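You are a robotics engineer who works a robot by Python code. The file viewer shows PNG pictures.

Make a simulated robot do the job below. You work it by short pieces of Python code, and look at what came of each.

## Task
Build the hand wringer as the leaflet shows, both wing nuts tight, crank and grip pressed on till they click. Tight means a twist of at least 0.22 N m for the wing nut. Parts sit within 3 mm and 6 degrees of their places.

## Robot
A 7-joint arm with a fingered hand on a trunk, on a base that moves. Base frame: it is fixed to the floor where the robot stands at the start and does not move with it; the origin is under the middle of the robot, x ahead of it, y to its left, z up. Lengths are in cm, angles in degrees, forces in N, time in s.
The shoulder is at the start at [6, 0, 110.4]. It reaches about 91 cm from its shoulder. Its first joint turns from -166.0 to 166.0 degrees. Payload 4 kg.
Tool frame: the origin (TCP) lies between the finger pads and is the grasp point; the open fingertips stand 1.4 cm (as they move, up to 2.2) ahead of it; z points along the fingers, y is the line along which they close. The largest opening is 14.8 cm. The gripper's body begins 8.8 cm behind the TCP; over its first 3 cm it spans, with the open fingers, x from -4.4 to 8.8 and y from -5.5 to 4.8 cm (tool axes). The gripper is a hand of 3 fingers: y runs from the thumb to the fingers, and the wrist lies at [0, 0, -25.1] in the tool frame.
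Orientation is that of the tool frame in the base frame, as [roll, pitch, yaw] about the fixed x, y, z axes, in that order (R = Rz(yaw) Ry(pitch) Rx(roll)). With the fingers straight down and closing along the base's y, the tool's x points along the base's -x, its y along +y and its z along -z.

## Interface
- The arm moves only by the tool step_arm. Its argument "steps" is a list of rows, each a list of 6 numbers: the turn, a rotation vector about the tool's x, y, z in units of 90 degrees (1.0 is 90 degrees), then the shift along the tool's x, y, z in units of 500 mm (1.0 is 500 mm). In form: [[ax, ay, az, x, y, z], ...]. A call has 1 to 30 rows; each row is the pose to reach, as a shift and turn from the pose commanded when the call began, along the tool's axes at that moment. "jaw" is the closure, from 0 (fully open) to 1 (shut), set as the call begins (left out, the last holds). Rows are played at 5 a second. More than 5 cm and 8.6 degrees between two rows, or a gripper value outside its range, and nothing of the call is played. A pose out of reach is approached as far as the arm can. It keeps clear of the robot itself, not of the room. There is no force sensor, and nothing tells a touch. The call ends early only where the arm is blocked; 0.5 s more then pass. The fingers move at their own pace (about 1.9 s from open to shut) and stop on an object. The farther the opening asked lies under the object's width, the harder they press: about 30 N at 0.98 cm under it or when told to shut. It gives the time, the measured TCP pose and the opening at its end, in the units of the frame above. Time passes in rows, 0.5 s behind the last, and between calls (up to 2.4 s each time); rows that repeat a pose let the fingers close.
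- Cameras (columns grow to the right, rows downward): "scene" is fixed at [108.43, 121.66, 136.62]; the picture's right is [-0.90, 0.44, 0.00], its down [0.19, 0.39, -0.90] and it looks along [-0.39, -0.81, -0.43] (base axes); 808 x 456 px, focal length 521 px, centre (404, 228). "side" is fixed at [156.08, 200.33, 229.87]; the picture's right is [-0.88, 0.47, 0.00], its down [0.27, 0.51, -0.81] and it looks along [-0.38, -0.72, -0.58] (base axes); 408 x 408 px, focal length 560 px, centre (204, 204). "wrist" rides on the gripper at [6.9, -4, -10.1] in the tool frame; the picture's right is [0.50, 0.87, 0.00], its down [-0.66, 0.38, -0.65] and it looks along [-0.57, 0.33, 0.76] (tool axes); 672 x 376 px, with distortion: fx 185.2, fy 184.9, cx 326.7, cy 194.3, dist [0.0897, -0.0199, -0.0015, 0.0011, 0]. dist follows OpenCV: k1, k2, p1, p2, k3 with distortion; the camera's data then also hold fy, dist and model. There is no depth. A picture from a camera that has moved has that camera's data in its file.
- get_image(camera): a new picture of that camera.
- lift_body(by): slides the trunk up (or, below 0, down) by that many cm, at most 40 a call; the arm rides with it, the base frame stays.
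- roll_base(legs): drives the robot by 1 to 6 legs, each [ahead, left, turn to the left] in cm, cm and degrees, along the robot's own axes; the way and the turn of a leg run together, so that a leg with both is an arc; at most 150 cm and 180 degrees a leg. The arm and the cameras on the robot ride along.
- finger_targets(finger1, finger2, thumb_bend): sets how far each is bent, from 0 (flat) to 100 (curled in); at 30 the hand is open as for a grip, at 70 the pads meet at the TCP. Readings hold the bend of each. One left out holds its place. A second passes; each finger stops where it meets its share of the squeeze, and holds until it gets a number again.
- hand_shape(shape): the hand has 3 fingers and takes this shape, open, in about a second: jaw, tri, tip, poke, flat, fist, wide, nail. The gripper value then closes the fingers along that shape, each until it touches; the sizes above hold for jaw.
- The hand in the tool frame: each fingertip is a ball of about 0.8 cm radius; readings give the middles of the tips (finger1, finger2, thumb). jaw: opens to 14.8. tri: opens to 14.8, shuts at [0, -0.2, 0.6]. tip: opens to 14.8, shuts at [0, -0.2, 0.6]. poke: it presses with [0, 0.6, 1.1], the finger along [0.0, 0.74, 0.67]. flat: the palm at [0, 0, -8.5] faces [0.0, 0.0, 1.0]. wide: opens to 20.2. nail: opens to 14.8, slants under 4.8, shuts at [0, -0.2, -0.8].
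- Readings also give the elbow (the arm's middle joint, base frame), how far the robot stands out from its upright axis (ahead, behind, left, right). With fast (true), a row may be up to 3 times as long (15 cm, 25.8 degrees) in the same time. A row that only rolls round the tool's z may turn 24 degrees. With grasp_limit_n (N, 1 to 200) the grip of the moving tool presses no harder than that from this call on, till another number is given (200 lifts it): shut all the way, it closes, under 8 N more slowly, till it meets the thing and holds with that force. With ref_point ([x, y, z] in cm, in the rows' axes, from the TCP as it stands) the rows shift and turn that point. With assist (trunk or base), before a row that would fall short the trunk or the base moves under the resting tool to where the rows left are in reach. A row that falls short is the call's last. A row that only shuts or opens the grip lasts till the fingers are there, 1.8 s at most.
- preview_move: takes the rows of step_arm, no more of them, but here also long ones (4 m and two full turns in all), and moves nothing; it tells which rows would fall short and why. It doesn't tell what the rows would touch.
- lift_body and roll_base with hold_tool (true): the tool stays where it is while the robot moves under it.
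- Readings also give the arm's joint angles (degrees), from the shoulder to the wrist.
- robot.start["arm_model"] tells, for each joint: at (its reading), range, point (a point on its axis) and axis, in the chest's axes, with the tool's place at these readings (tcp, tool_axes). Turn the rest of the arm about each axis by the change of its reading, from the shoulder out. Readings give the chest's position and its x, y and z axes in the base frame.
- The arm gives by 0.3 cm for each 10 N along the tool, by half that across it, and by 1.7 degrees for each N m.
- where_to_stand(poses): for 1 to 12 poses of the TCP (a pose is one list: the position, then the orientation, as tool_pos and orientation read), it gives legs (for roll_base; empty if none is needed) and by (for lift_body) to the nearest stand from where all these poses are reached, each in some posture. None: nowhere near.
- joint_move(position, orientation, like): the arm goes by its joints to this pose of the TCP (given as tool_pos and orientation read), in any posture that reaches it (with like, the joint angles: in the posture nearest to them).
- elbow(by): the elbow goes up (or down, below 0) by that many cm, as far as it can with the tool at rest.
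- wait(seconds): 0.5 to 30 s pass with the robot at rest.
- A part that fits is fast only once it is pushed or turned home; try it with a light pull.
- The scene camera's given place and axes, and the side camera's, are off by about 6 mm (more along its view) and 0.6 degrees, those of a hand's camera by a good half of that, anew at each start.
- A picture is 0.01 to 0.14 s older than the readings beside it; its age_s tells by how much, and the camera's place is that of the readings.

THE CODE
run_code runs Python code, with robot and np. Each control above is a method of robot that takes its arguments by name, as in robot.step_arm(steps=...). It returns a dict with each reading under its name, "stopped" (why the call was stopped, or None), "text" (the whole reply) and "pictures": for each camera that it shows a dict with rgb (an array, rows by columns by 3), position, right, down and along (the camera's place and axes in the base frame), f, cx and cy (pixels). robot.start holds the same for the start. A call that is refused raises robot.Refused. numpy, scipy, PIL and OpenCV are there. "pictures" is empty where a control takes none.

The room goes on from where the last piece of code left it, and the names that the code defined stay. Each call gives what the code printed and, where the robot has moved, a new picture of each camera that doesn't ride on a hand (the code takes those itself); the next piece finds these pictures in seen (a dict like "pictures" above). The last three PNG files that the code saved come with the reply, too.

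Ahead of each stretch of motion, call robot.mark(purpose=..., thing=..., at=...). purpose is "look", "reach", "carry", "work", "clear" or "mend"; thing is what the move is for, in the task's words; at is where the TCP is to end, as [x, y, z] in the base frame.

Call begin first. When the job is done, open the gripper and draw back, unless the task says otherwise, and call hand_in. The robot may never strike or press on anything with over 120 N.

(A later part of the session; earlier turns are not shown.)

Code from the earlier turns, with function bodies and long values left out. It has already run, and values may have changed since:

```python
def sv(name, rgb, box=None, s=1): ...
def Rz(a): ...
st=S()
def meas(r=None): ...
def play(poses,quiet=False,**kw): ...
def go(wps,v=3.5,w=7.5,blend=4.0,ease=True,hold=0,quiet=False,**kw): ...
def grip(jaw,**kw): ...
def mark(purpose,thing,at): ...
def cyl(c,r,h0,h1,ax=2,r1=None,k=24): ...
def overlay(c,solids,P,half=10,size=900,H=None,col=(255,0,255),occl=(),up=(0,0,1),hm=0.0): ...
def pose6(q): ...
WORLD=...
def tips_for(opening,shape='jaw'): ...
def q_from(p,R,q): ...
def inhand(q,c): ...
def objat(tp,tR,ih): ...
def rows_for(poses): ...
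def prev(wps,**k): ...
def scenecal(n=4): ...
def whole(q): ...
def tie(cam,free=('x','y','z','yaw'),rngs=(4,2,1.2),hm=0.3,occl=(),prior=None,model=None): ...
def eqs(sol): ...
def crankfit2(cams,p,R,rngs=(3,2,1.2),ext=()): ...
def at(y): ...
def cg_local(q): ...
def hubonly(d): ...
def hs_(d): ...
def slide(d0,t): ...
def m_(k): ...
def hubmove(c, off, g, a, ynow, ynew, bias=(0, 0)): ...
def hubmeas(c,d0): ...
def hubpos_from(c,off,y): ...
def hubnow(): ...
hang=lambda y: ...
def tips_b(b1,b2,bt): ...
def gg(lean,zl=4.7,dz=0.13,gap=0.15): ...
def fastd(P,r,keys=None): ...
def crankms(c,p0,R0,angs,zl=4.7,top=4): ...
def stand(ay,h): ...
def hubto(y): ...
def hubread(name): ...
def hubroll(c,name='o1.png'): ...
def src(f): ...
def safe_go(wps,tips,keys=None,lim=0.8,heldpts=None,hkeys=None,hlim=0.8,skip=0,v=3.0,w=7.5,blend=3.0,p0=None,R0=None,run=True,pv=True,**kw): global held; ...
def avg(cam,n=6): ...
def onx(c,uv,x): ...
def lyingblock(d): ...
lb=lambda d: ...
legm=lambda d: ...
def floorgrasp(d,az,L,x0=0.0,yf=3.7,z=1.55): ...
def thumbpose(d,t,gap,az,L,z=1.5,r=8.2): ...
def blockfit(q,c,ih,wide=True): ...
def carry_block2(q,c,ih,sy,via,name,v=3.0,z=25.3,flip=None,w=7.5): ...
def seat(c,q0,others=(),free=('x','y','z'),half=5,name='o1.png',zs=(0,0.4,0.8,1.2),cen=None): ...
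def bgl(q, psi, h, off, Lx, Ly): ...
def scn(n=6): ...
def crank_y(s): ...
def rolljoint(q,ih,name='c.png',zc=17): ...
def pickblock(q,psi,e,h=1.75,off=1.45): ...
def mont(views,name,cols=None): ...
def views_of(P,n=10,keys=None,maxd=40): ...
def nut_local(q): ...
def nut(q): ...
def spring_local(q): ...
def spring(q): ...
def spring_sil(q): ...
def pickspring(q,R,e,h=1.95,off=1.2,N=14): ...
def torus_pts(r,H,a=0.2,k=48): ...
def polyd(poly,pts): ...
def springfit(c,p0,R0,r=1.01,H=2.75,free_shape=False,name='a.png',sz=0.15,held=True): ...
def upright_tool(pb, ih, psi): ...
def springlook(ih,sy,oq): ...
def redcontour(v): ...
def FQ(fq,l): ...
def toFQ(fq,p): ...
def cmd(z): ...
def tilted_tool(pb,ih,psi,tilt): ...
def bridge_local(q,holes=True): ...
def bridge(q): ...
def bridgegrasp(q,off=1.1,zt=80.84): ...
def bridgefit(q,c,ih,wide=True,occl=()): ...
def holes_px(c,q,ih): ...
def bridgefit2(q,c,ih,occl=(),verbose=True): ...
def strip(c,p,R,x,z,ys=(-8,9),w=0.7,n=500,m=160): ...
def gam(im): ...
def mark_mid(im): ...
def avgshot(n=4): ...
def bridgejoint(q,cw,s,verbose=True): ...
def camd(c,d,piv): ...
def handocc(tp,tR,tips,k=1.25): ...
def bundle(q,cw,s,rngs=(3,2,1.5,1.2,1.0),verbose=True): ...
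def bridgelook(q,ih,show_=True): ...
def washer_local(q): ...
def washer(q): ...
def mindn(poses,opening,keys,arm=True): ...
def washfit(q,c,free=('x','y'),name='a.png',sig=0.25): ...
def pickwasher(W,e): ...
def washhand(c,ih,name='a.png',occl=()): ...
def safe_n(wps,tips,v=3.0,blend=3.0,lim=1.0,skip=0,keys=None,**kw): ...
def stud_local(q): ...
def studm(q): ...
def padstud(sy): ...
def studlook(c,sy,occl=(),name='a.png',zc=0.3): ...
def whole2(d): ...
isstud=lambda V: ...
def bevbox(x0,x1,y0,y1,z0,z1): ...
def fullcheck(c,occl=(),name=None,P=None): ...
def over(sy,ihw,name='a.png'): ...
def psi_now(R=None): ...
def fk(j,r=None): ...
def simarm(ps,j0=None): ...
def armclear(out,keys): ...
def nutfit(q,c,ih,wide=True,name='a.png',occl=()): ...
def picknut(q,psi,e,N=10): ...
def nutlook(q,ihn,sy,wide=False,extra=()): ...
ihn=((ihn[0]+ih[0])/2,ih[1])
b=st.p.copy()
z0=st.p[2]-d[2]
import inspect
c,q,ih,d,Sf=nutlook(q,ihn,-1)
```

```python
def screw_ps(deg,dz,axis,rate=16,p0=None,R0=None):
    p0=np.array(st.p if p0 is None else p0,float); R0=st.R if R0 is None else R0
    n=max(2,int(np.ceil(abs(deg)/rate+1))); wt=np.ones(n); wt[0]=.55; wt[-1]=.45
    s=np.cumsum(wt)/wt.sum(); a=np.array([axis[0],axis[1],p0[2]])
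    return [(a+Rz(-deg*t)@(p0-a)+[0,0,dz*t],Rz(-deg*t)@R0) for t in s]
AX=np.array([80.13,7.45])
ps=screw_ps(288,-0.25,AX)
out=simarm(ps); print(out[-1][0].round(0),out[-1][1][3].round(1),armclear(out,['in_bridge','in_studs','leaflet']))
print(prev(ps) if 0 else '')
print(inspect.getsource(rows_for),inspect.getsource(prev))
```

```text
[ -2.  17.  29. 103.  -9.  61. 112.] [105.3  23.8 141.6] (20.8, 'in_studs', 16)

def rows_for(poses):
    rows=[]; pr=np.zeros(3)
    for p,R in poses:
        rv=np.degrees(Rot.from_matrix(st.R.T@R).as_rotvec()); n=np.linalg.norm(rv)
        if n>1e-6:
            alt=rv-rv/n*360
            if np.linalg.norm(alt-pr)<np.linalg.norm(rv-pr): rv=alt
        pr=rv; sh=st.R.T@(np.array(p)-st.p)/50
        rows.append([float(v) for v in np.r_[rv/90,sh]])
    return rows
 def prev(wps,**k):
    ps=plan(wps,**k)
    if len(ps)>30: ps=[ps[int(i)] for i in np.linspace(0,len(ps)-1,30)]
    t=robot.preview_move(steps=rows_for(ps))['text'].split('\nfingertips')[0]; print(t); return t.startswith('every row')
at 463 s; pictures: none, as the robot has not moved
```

```python
play(ps,fast=True)
print(st.last['fingertips'],st.last['elbow'],[l for l in st.last['text'].split('\n') if 'allow' in l])
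q=q_from(*objat(*meas(),ihn),q)
c,q,ih,d,Sf=nutlook(q,ihn,-1,wide=True)
print(Sf)
```

```text
t=466.9 T-pos [ 80.09   7.59 104.56] err [0.12 0.1  0.28] rot err [-0.1 -0.1  0.4] open 1.22 bend [68.0, 67.0, 66.0] J [-1.3, 17.0, 29.2, 103.5, -9.1, 61.9, 111.3] stopped: None
[[1.03, 0.59, 0.65], [-1.24, 0.83, 0.47], [0.04, -1.36, 0.49]] [95.91, 49.91, 141.67] ["joints allow a turn about the tool's z of: [60.0, -330.0]"]
0.5 {'x': -0.08, 'y': -0.08, 'z': -0.05, 'a': -0.34, 'b': -1.04, 'g': 3.59}
0.5 {'x': -0.08, 'y': -0.08, 'z': -0.04, 'a': -0.02, 'b': -1.17, 'g': 3.62}
0.5 {'x': -0.08, 'y': -0.08, 'z': -0.05, 'a': -0.37, 'b': -1.0, 'g': 3.57}
x=-0.098(0.07) y=-0.085(0.03) z=-0.083(0.09) a=0.191(0.98) b=-1.187(0.87) g=3.574(0.40)
   wrist 181 med|e|=0.25 
in hand [-0.18 -0.06  1.64] axis [-0.012 -0.008 -1.   ] wing -7.8
x=82.342(0.01) y=19.999(0.01) z=80.058(0.02) yaw=0.620(0.05)
   wrist 886 med|e|=0.26 
nut - stud [ 0.03  0.03 -1.24] by fit [ 0.08  0.13 -1.33]
[ 80.178   7.474 104.258]
at 467 s; pictures: scene, side, b.png, a.png
```

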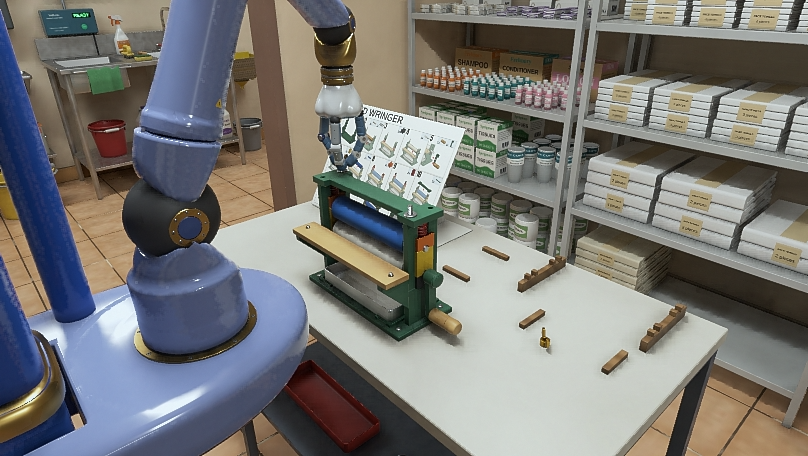

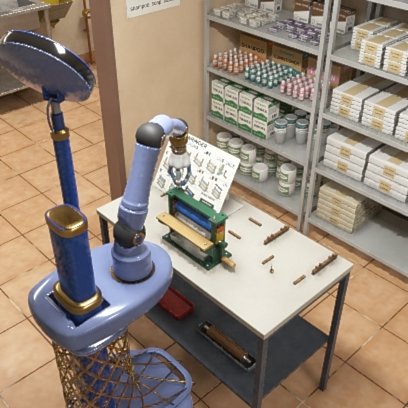

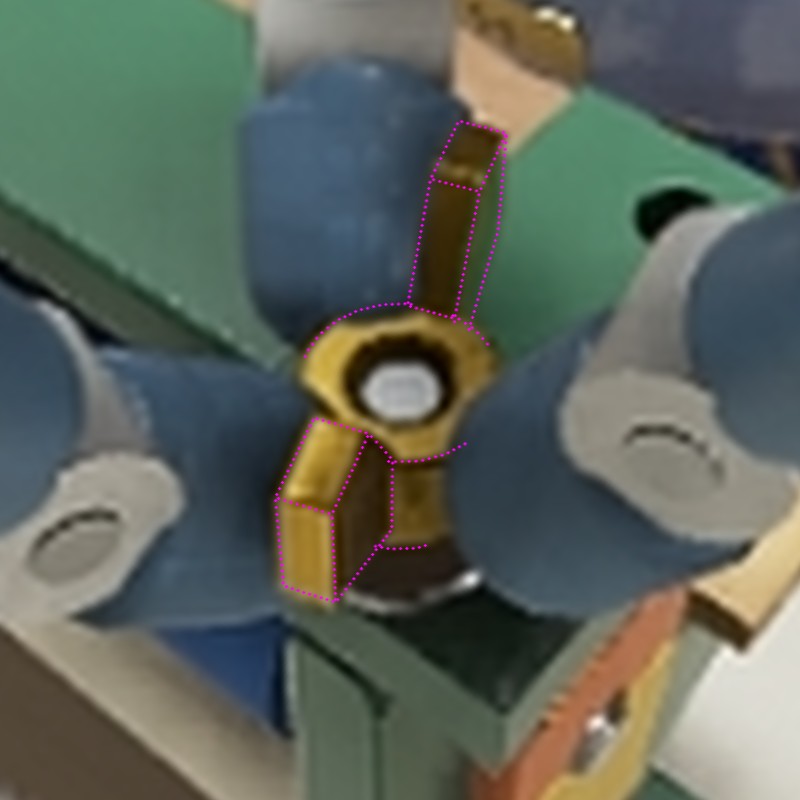

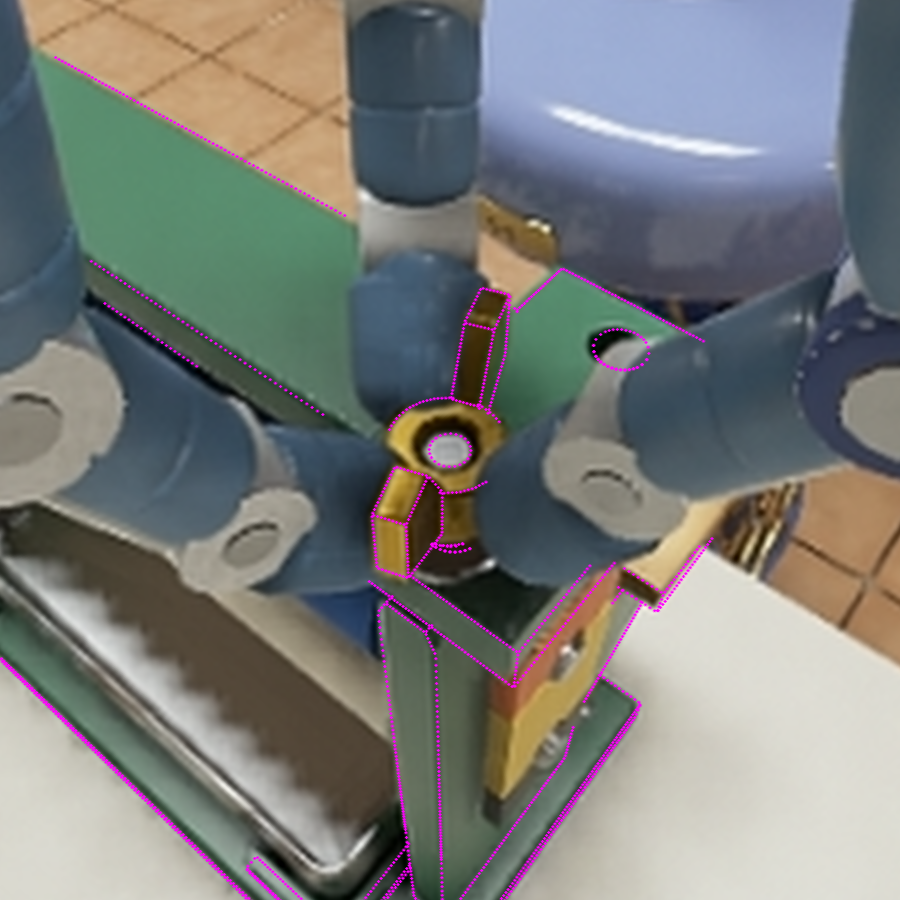

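```python
for o in (1.2,2.5,3.5,4.4,4.8,5.5,7): print(o,np.round(tips_for(o),2).tolist())
print(robot.start['arm_model'] if 0 else [ (j['range']) for j in robot.start['arm_model']['joints']] if isinstance(robot.start['arm_model'],dict) and 'joints' in robot.start['arm_model'] else robot.start['arm_model'])
print(psi_now())
```

```text
1.2 [[1.21, 0.7, 0.6], [-1.21, 0.7, 0.6], [0.0, -1.4, 0.6]]
2.5 [[1.78, 1.02, 0.6], [-1.78, 1.02, 0.6], [0.0, -2.05, 0.6]]
3.5 [[2.21, 1.27, 0.6], [-2.21, 1.27, 0.6], [0.0, -2.55, 0.6]]
4.4 [[2.6, 1.5, 0.6], [-2.6, 1.5, 0.6], [0.0, -3.0, 0.6]]
4.8 [[2.77, 1.6, 0.6], [-2.77, 1.6, 0.6], [0.0, -3.2, 0.6]]
5.5 [[3.07, 1.78, 0.6], [-3.07, 1.78, 0.6], [0.0, -3.55, 0.6]]
7 [[3.72, 2.15, 0.6], [-3.72, 2.15, 0.6], [0.0, -4.3, 0.6]]
{'at': [13.01, -9.61, -2.26, 119.05, -0.4, 70.55, -105.11], 'range': [[-164.0, 164.0], [-84.0, 118.0], [-147.0, 147.0], [2.0, 147.0], [-164.0, 164.0], [-115.0, 115.0], [-172.0, 172.0]], 'point': [[6.0, -0.01, -16.17], [6.0, -0.01, 0.02], [4.36, 0.37, 9.98], [4.0, 0.31, 33.82], [14.59, -2.58, 33.81], [34.61, -7.98, 26.49], [34.61, -7.98, 19.49]], 'axis': [[0.0, 0.0001, -1.0], [0.2251, 0.9743, 0.0001], [-0.1627, 0.0375, 0.986], [0.2628, 0.9648, 0.0066], [0.9104, -0.2457, -0.3329], [0.2606, 0.9654, 0.0], [0.0, 0.0, -1.0]], 'slides': [False, False, False, False, False, False, False], 'tcp': [34.61, -7.98, 1.42], 'tool_axes': [[-1.0, 0.0, 0.0], [0.0, 1.0, 0.0], [0.0, 0.0, -1.0]]}
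12.00000000000003
at 467 s; pictures: none, as the robot has not moved
```

```python
ps=screw_ps(48,-0.05,AX)
play(ps,fast=True); print(st.last['fingertips'])
c1=avgshot(3); q=q_from(*objat(*meas(),ih),q); q,ih1=nutfit(q,c1,ih,wide=False,name='b.png'); print(pose6(q)[0].round(2),q['yaw'])
grip(1-5.0/14.8); print(st.last['fingertips'])
c2=avgshot(3); q2,ih2=nutfit(q,c2,ih1,wide=True,name='a.png'); print(pose6(q2)[0].round(2),q2['yaw'])
```

```text
t=468.0 T-pos [ 80.21   7.6  104.5 ] err [ 0.16 -0.    0.27] rot err [-0.3  0.1  0.2] open 1.21 bend [68.0, 67.0, 66.0] J [-8.4, 15.7, 20.3, 104.0, -6.0, 61.2, 156.7] stopped: None
[[1.03, 0.68, 0.57], [-1.14, 0.85, 0.69], [0.04, -1.36, 0.49]]
0.52 {'x': 0.02, 'y': -0.01, 'z': 0.05, 'a': 0.08, 'b': 1.05, 'g': -0.03}
0.52 {'x': 0.02, 'y': -0.01, 'z': 0.05, 'a': 0.2, 'b': 1.04, 'g': -0.04}
0.52 {'x': 0.02, 'y': -0.01, 'z': 0.05, 'a': 0.32, 'b': 1.04, 'g': -0.04}
x=0.050(0.06) y=-0.002(0.02) z=0.090(0.08) a=0.053(0.81) b=1.000(0.81) g=0.013(0.35)
   wrist 183 med|e|=0.21 
in hand [-0.15 -0.06  1.55] axis [ 0.006 -0.01  -1.   ] wing -7.8
[ 80.27   7.56 102.99] 152.0475655730195
t=469.4 T-pos [ 80.21   7.55 104.48] err [ 0.16 -0.05  0.25] rot err [-0.2  0.2  0.4] open 5.13 bend [57.0, 56.0, 56.0] J [-8.4, 15.8, 20.4, 104.0, -6.1, 61.2, 156.5] stopped: None
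[[2.8, 1.69, 0.63], [-2.92, 1.72, 0.49], [0.04, -3.32, 0.58]]
0.52 {'x': 0.02, 'y': -0.04, 'z': 0.02, 'a': 0.2, 'b': -0.4, 'g': -0.16}
0.52 {'x': 0.02, 'y': -0.04, 'z': 0.02, 'a': 0.4, 'b': -0.41, 'g': -0.17}
0.52 {'x': 0.02, 'y': -0.04, 'z': 0.02, 'a': 0.18, 'b': -0.41, 'g': -0.16}
x=0.022(0.06) y=-0.041(0.02) z=0.028(0.08) a=0.207(0.76) b=-0.389(0.66) g=-0.190(0.33)
   wrist 224 med|e|=0.21 
in hand [-0.12 -0.03  1.52] axis [-0.    -0.005 -1.   ] wing -7.6
[ 80.27   7.44 103.02] 151.94519251866743
at 469 s; pictures: scene, side, b.png, a.png
```

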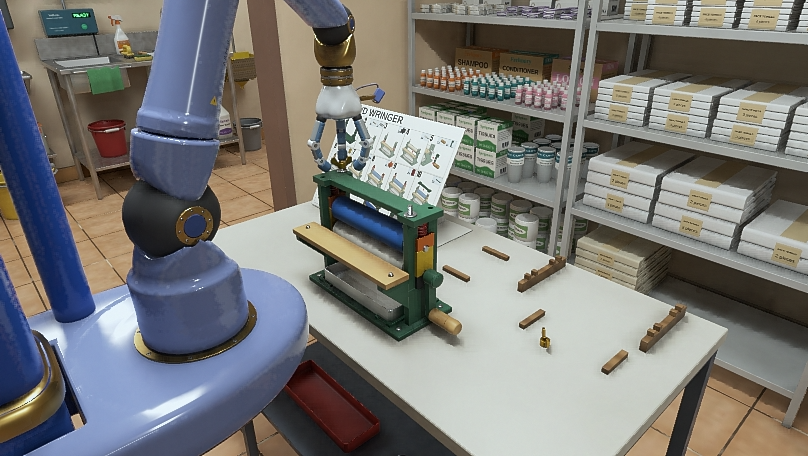

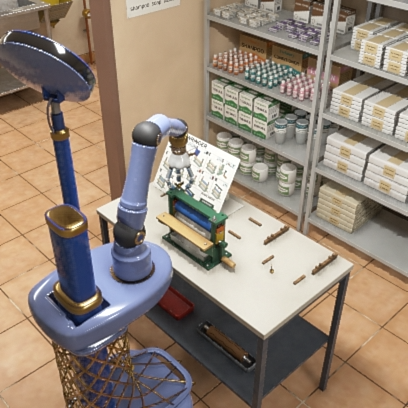

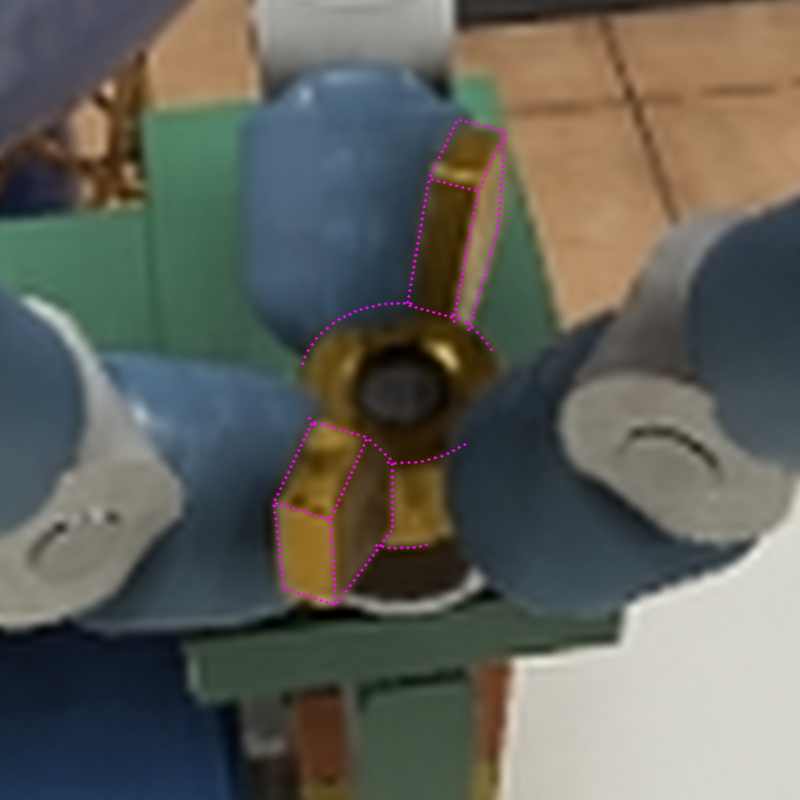

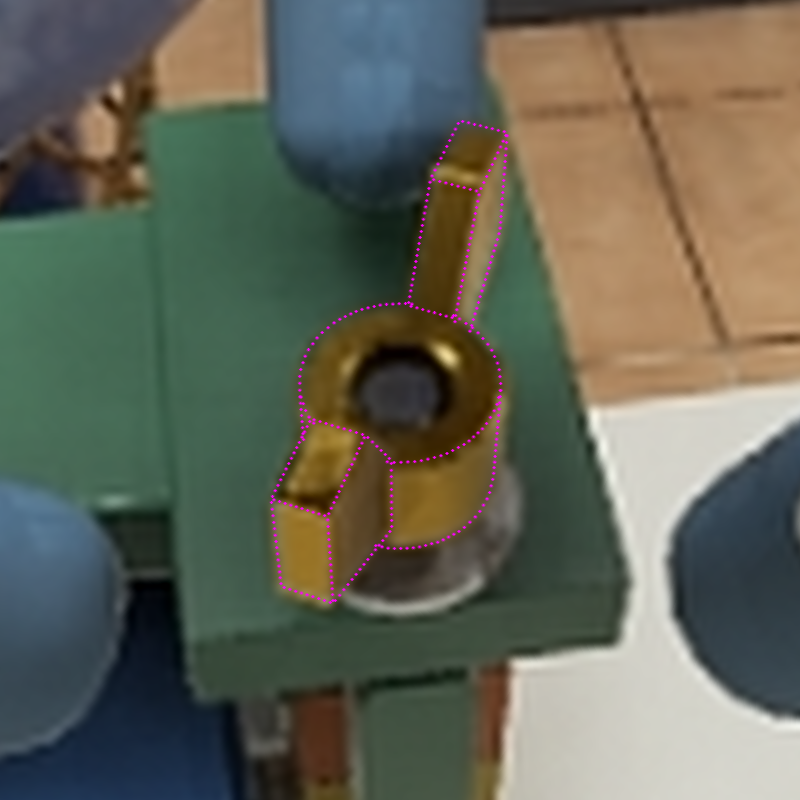

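```python
q=q2
def roll_ps(deg,rate=23):
    n=int(np.ceil(abs(deg)/rate+1)); wt=np.ones(n); wt[0]=.55; wt[-1]=.45; s=np.cumsum(wt)/wt.sum()
    return [(st.p.copy(),Rz(deg*t)@st.R) for t in s]
ps=roll_ps(360)
out=simarm(ps); print(out[-1][0].round(0),out[-1][1][3].round(1),armclear(out,['in_bridge','in_studs','leaflet']))
if out[-1][0][6]>-166:
    mark('work','wing nut',st.p)
    play(ps)
    c2=avgshot(3); ih=inhand(q,c2); q,ih=nutfit(q,c2,ih,wide=True,name='a.png'); print(pose6(q)[0].round(2),q['yaw'],[l for l in st.last['text'].split('\n') if 'allow' in l])
```

```text
[  32.   50.   89.  104.  -51.   81. -166.] [ 94.7  36.5 132.2] (20.8, 'in_studs', 0)
t=473.3 T-pos [ 80.19   7.62 104.52] err [0.13 0.02 0.29] rot err [-0.3 -0.   0.5] open 5.08 bend [57.0, 57.0, 56.0] J [32.7, 51.9, 92.3, 103.9, -52.3, 83.0, -164.9] stopped: None
0.52 {'x': 0.15, 'y': -0.03, 'z': -0.01, 'a': 0.08, 'b': 0.47, 'g': -0.06}
0.52 {'x': 0.16, 'y': -0.03, 'z': -0.0, 'a': 0.24, 'b': 0.47, 'g': -0.05}
0.52 {'x': 0.16, 'y': -0.03, 'z': 0.0, 'a': 0.3, 'b': 0.41, 'g': -0.06}
x=0.143(0.06) y=-0.035(0.02) z=-0.017(0.08) a=0.183(0.76) b=0.478(0.74) g=-0.084(0.35)
   wrist 226 med|e|=0.26 
in hand [-0.16 -0.05  1.58] axis [ 0.005 -0.003 -1.   ] wing -7.4
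[ 80.16   7.53 103.  ] 151.862020178056 ["joints allow a turn about the tool's z of: [360.0, -20.0]"]
at 473 s; pictures: scene, side, a.png
```

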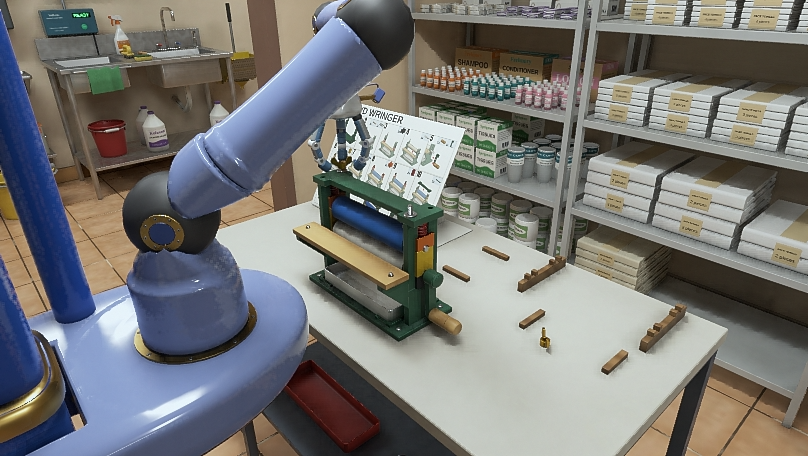

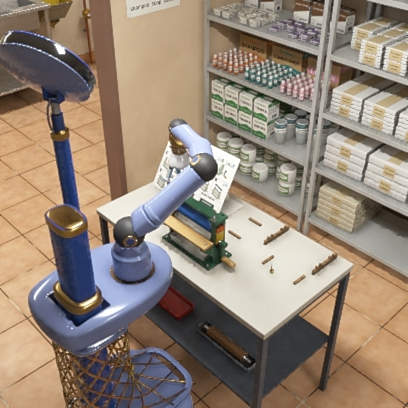

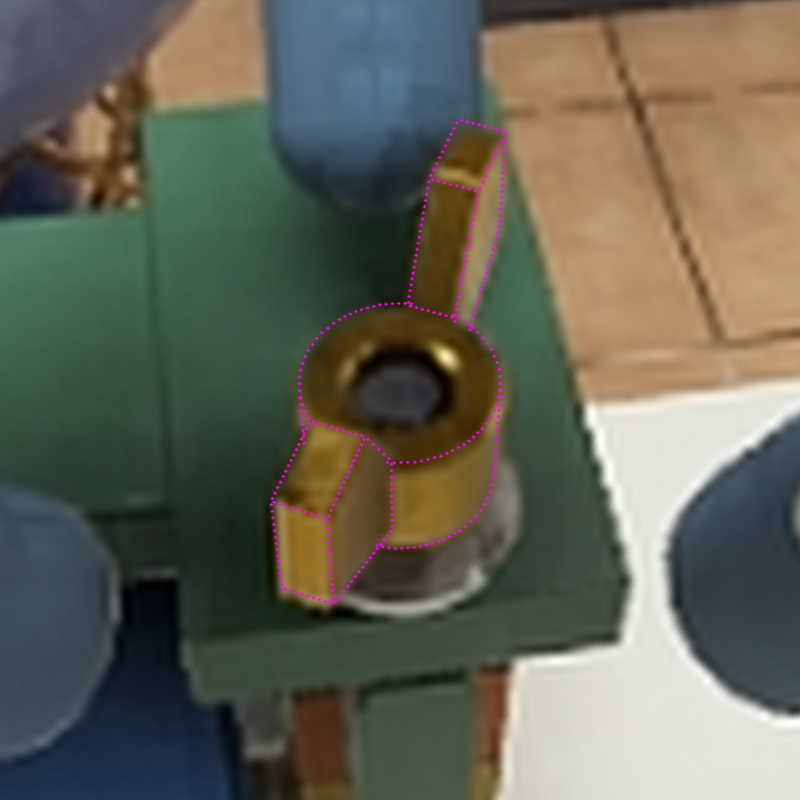

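```python
grip(1.0,grasp_limit_n=10); print(st.last['fingertips'])
def nutstate(q,ih,wide=False,name='a.png'):
    import io,contextlib
    c=avgshot(3); q=q_from(*objat(*c['tool'],ih),q)
    with contextlib.redirect_stdout(io.StringIO()): q,ih=nutfit(q,c,ih,wide=wide,name=name)
    print('in hand',ih[0].round(2),'wing %.1f'%np.degrees(np.arctan2(ih[1][1,0],ih[1][0,0])),'nut',pose6(q)[0].round(2),'yaw %.1f'%q['yaw'],'tips',st.last['fingertips'])
    return q,ih,c
q,ih,c=nutstate(q,ih)
AX=(st.p+st.R@np.array([-0.14,-0.05,0]))[:2]; print(AX)
play(screw_ps(240,-0.2,AX),fast=True)
q,ih,c=nutstate(q,ih,wide=True)
```

```text
t=475.2 T-pos [ 80.16   7.74 104.42] err [0.1  0.14 0.19] rot err [-0.4  0.   0.3] open 1.35 bend [67.0, 65.0, 65.0] J [32.7, 51.9, 92.3, 103.9, -52.2, 83.0, -164.8] stopped: None
[[1.07, 0.68, 0.54], [-1.33, 0.92, 0.7], [0.0, -1.72, 0.67]]
in hand [-0.17 -0.11  1.6 ] wing -7.6 nut [ 80.23   7.57 102.93] yaw 151.9 tips [[1.07, 0.68, 0.54], [-1.33, 0.92, 0.7], [0.0, -1.72, 0.67]]
[80.138  7.48 ]
t=478.8 T-pos [ 80.     7.31 104.46] err [-0.07 -0.04  0.43] rot err [-0.4  0.2  0.2] open 1.28 bend [69.0, 67.0, 66.0] J [9.0, 19.3, 42.5, 103.7, -14.4, 62.2, 44.3] stopped: None
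in hand [-0.26 -0.14  1.55] wing -13.2 nut [ 80.19   7.48 102.91] yaw -82.6 tips [[0.93, 0.62, 0.52], [-1.05, 0.81, 0.65], [-0.01, -1.46, 0.46]]
at 479 s; pictures: scene, side, a.png
```

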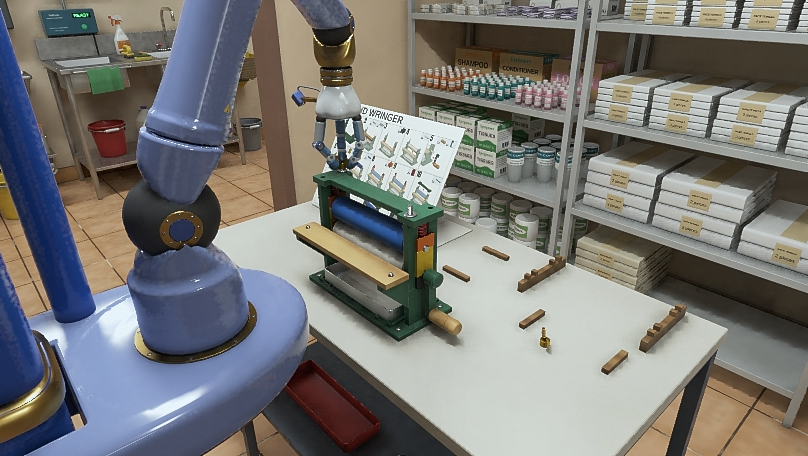

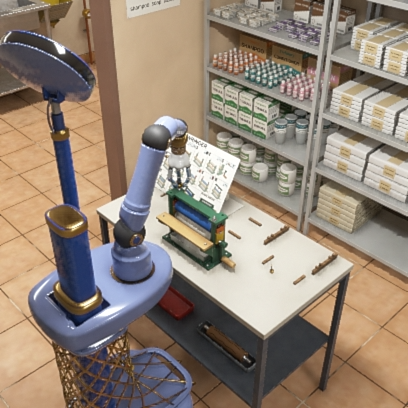

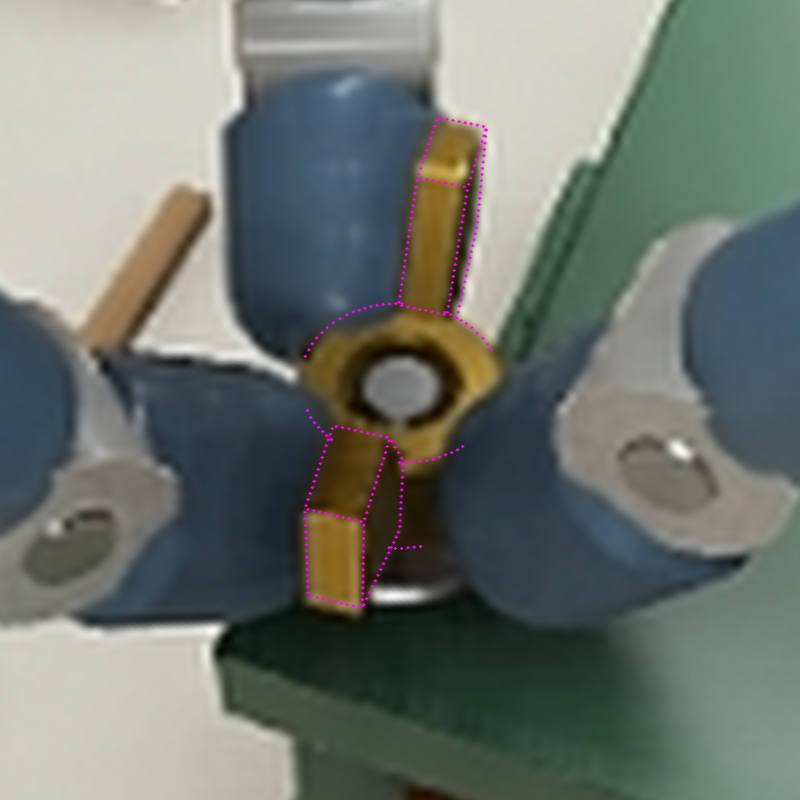

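```python
W=np.vstack(WORLD['in_wL']); print(W.min(0),W.max(0))
print(q)
```

```text
[ 79.142   6.372 102.35 ] [ 81.382   8.612 102.58 ]
{'x': np.float64(80.19428602538039), 'y': np.float64(7.4767652515236005), 'z': np.float64(102.90729006041208), 'yaw': np.float64(-82.56427699604036), 'r': np.float64(0.819972319495883), 'H': np.float64(1.269670683174831), 't': np.float64(0.41785443897989727), 'R': np.float64(2.0193214301350833), 'z0': np.float64(0.26881813638854496), 'z1': np.float64(1.089398981611111), 'z2': np.float64(2.272922295933898), 'R2': np.float64(1.2874212610413525), 'rx_': np.float64(-1.5604723509537017), 'ry_': np.float64(-0.252435263930984)}
at 479 s; pictures: none, as the robot has not moved
```

```python
play(screw_ps(118,0.0,AX),fast=True)
q,ih,c=nutstate(q,ih,wide=True,name='b.png')
lag=np.degrees(np.arctan2(ih[1][1,0],ih[1][0,0]))
def gapfit(q,c,name='a.png'):
    p,R=pose6(q)
    def wm(w): return [cyl((w['x'],w['y']),1.12,w['z']-0.22,w['z'],k=32)]
    vs=[]
    for g in (0,0.1,0.2):
        vs.append(overlay(c,wm(dict(x=p[0],y=p[1],z=p[2]-g)),p+[0,0,0.3],1.8,450,hm=0.0,occl=eqs(nut(q))))
    mont(vs,name,3)
if lag>-22:
    grip(1-5.0/14.8)
    q,ih,c=nutstate(q,ih,wide=True,name='b.png'); gapfit(q,c)
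```

```text
t=480.9 T-pos [ 80.14   7.77 104.41] err [0.09 0.17 0.38] rot err [-0.2  0.  -0.3] open 1.29 bend [69.0, 67.0, 66.0] J [-6.7, 16.0, 22.3, 104.1, -6.8, 61.1, 155.8] stopped: None
in hand [-0.14 -0.02  1.46] wing -15.1 nut [ 80.27   7.67 102.91] yaw 160.8 tips [[1.0, 0.61, 0.5], [-1.16, 0.89, 0.59], [-0.01, -1.46, 0.46]]
t=482.5 T-pos [ 80.26   7.63 104.37] err [0.21 0.03 0.34] rot err [-0.1 -0.   0.1] open 5.24 bend [56.0, 56.0, 56.0] J [-6.8, 16.1, 22.5, 104.1, -6.8, 61.0, 155.6] stopped: None
in hand [-0.06 -0.    1.46] wing -13.8 nut [ 80.25   7.58 102.93] yaw 159.9 tips [[2.95, 1.74, 0.65], [-2.87, 1.68, 0.51], [-0.01, -3.3, 0.57]]
at 483 s; pictures: scene, side, b.png, a.png
```

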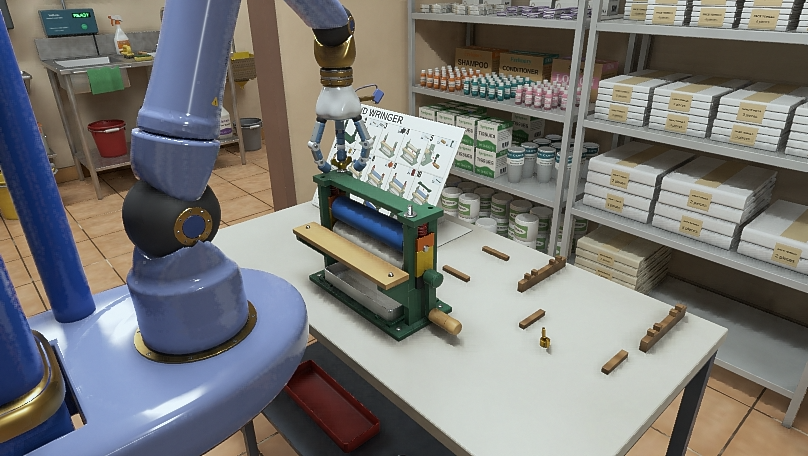

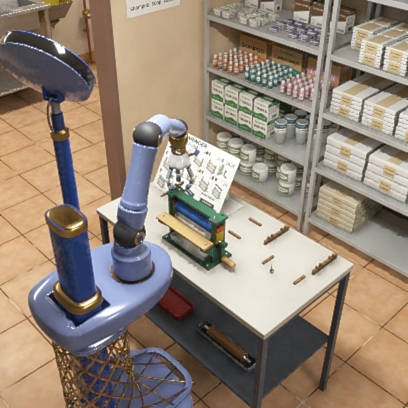

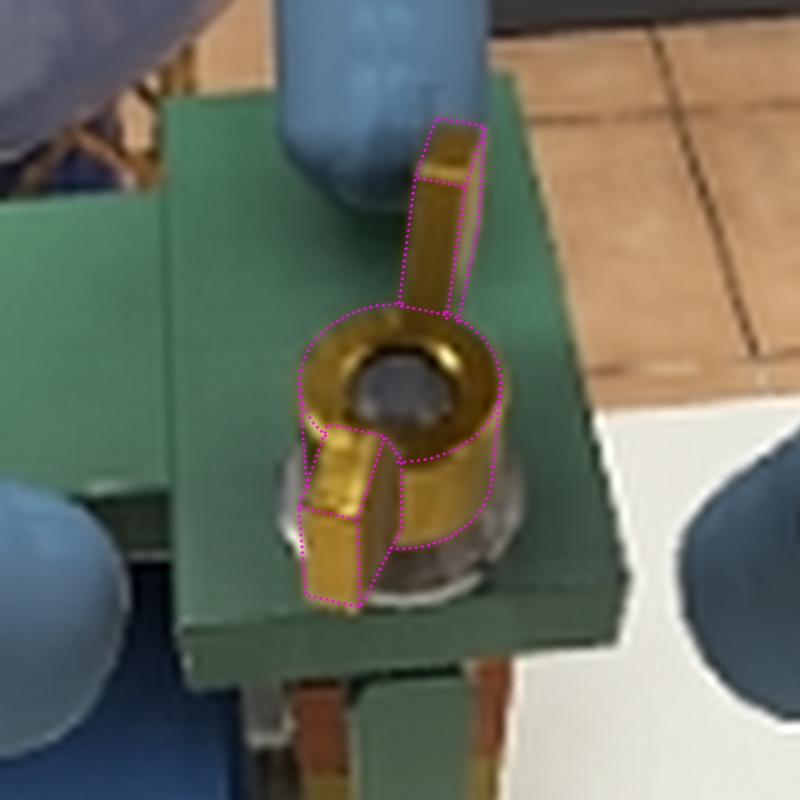

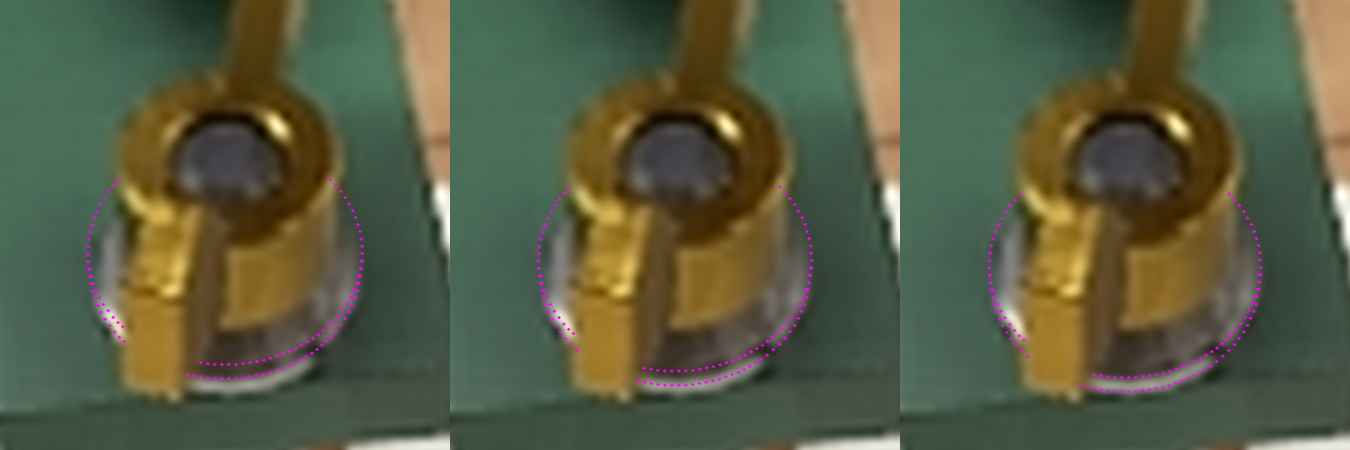

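```python
ps=roll_ps(361)
out=simarm(ps); print(out[-1][0].round(0))
if out[-1][0][6]>-169:
    play(ps)
    grip(1.0,grasp_limit_n=12)
    q,ih,c=nutstate(q,ih,wide=True)
    AX=(st.p+st.R@np.array([-0.12,-0.05,0]))[:2]
    play(screw_ps(358,-0.05,AX,rate=18),fast=True)
    q,ih,c=nutstate(q,ih,wide=True,name='b.png')
```

```text
[  32.   53.   92.  104.  -53.   83. -167.]
t=486.3 T-pos [ 80.15   7.58 104.35] err [ 0.1  -0.02  0.32] rot err [-0.3 -0.4  0.5] open 5.16 bend [56.0, 57.0, 56.0] J [32.2, 52.9, 92.2, 103.6, -52.8, 83.4, -167.4] stopped: None
t=488.8 T-pos [ 79.9    7.73 104.31] err [-0.15  0.13  0.28] rot err [-0.1 -0.4  0.2] open 1.82 bend [69.0, 66.0, 66.0] J [32.2, 52.8, 92.1, 103.6, -52.9, 83.3, -167.3] stopped: None
in hand [ 0.2  -0.19  1.42] wing -11.9 nut [ 79.64   7.69 102.91] yaw 159.1 tips [[0.86, 0.57, 0.48], [-1.35, 1.08, 0.35], [-0.02, -1.2, 0.49]]
t=493.5 T-pos [ 79.93   7.7  104.21] err [-0.12  0.1   0.23] rot err [-0.3  0.2  0.1] open 1.75 bend [70.0, 65.0, 66.0] J [-7.9, 16.1, 20.8, 104.0, -6.3, 60.8, 151.8] stopped: None
in hand [ 0.06 -0.19  1.5 ] wing -12.1 nut [ 79.72   7.61 102.67] yaw 161.2 tips [[0.79, 0.43, 0.42], [-1.55, 1.02, 0.33], [0.03, -1.27, 0.48]]
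at 493 s; pictures: scene, side, a.png, b.png
```

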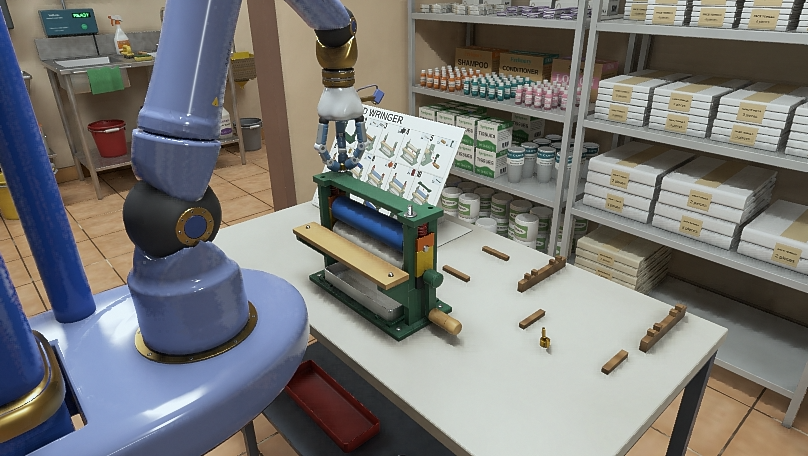

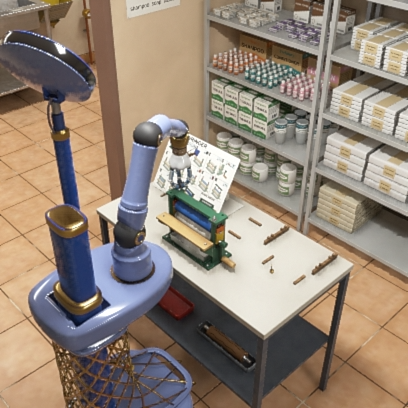

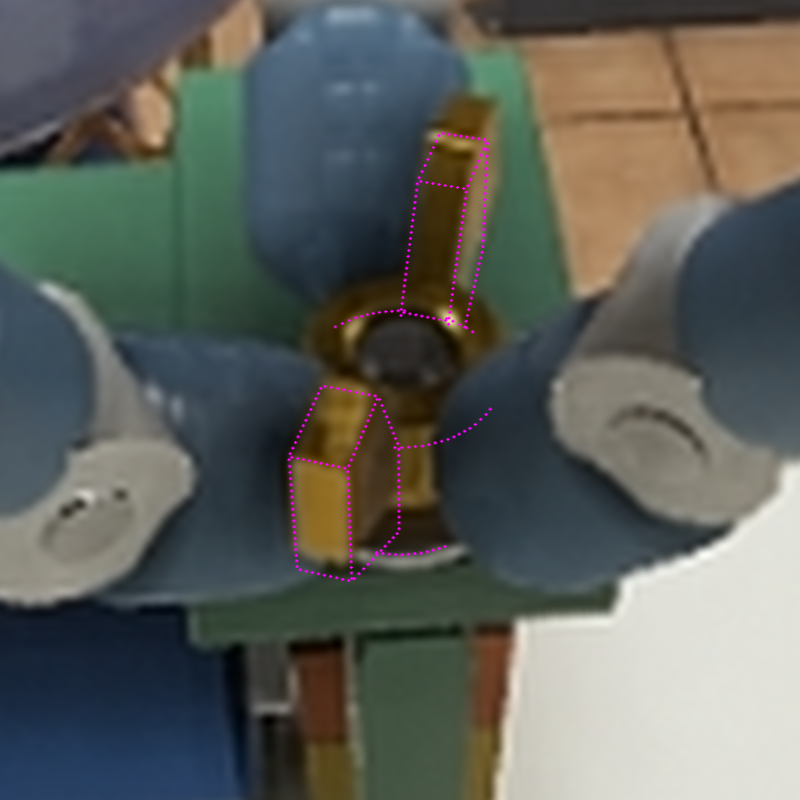

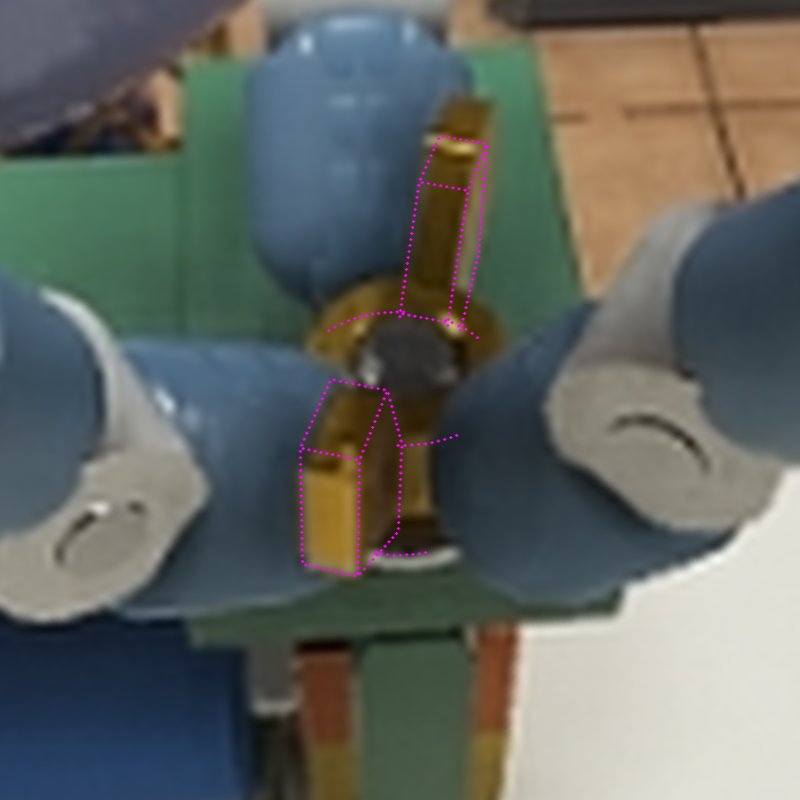

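```python
grip(1-5.0/14.8)
ih0=(np.array([-0.1,-0.02,1.46]),(Rz(-16)@np.diag([1.,-1,-1])))
q,ih,c=nutstate(q,ih0,wide=True,name='b.png'); gapfit(q,c)
fq=fullcheck(c,eqs(nut(q)))
```

```text
t=495.1 T-pos [ 80.05   7.51 104.15] err [ 0.01 -0.09  0.17] rot err [-0.4  0.1  0.2] open 5.17 bend [56.0, 56.0, 56.0] J [-8.1, 16.1, 20.9, 104.1, -6.2, 60.9, 152.0] stopped: None
in hand [-0.07  0.07  1.49] wing -10.6 nut [ 80.19   7.59 102.77] yaw 159.7 tips [[2.92, 1.72, 0.65], [-2.96, 1.62, 0.57], [-0.04, -3.24, 0.64]]
x=82.321(0.01) y=20.104(0.01) z=79.979(0.01) yaw=0.596(0.03)
   wrist 1337 med|e|=0.35
at 495 s; pictures: scene, side, b.png, a.png
```

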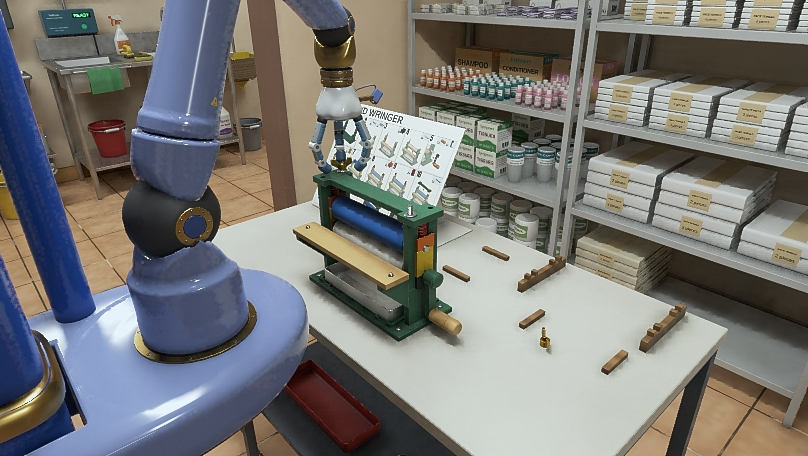

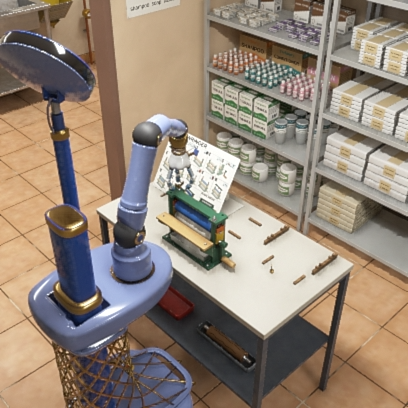

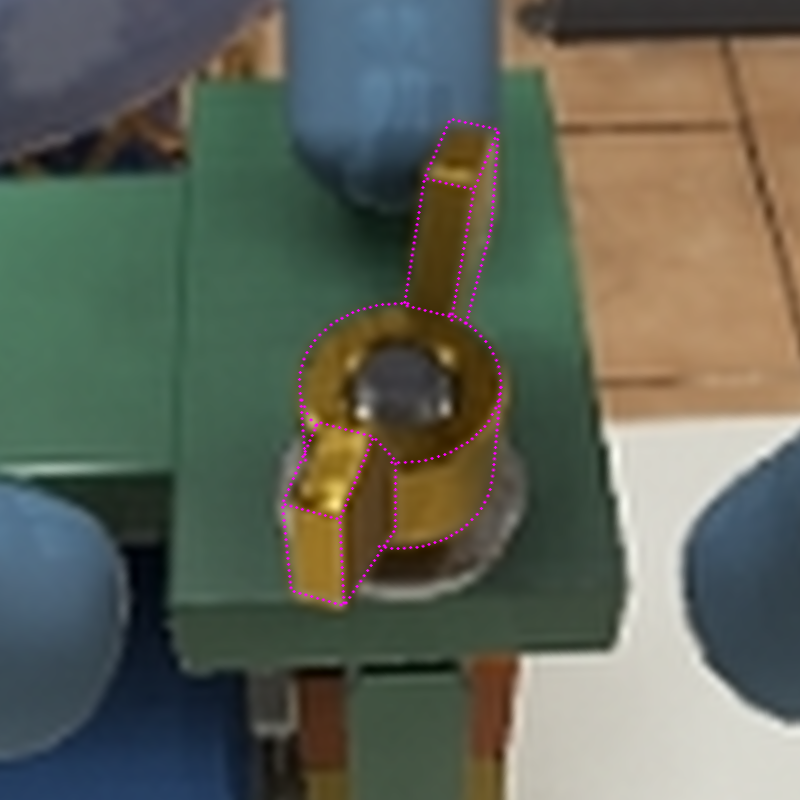

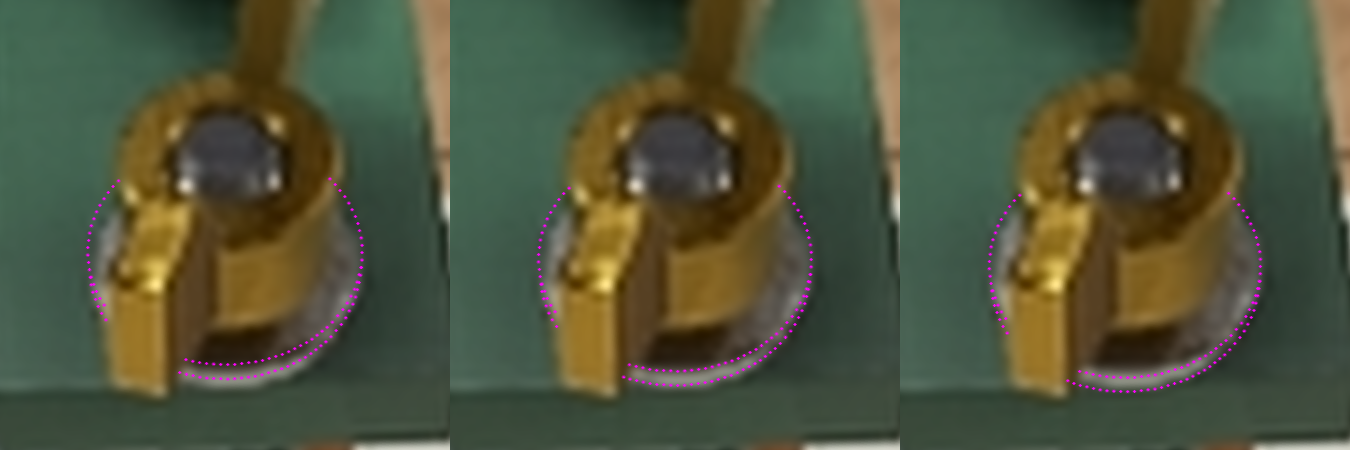

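```python
ps=roll_ps(368)
print(robot.preview_move(steps=rows_for(ps))['text'])
out=simarm(ps); print(out[-1][0].round(0))
```

```text
every row is in reach
fingertips at the last pose, as now bent (base frame): [[72.9, 29.9, 103.7], [78.8, 29.1, 103.7], [75.1, 24.6, 103.7]]
[  32.   52.   91.  104.  -53.   83. -177.]
at 495 s; pictures: scene, side
```

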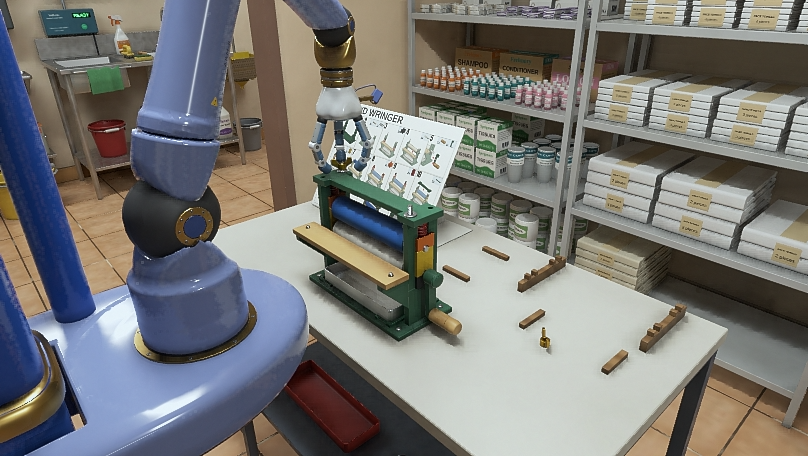

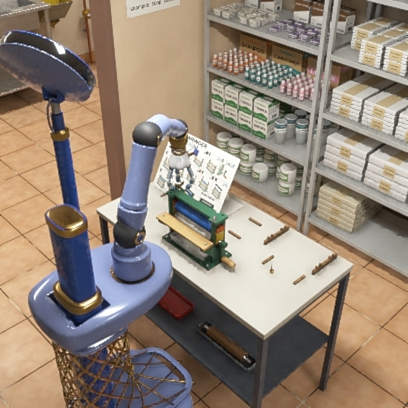

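```python
R1=Rz(368)@st.R; dp=R1@np.array([-0.03,0.15,0])
ps=[(p+dp*min(1,(i+1)/len(ps)),R) for i,(p,R) in enumerate(ps)]
play(ps,fast=True)
q,ih,c=nutstate(q,(np.array([-0.05,-0.1,1.46]),Rz(-2.5)@np.diag([1.,-1,-1])),wide=True,name='b.png')
```

```text
t=499.0 T-pos [ 80.32   7.72 104.26] err [ 0.18 -0.    0.28] rot err [-0.3 -0.2  0.3] open 5.12 bend [56.0, 56.0, 56.0] J [31.9, 60.3, 98.3, 104.3, -58.9, 89.6, -172.8] stopped: None
in hand [-0.01 -0.15  1.49] wing -2.6 nut [ 80.28   7.58 102.8 ] yaw 159.9 tips [[2.92, 1.72, 0.65], [-2.82, 1.7, 0.62], [-0.04, -3.24, 0.64]]
at 499 s; pictures: scene, side, b.png
```

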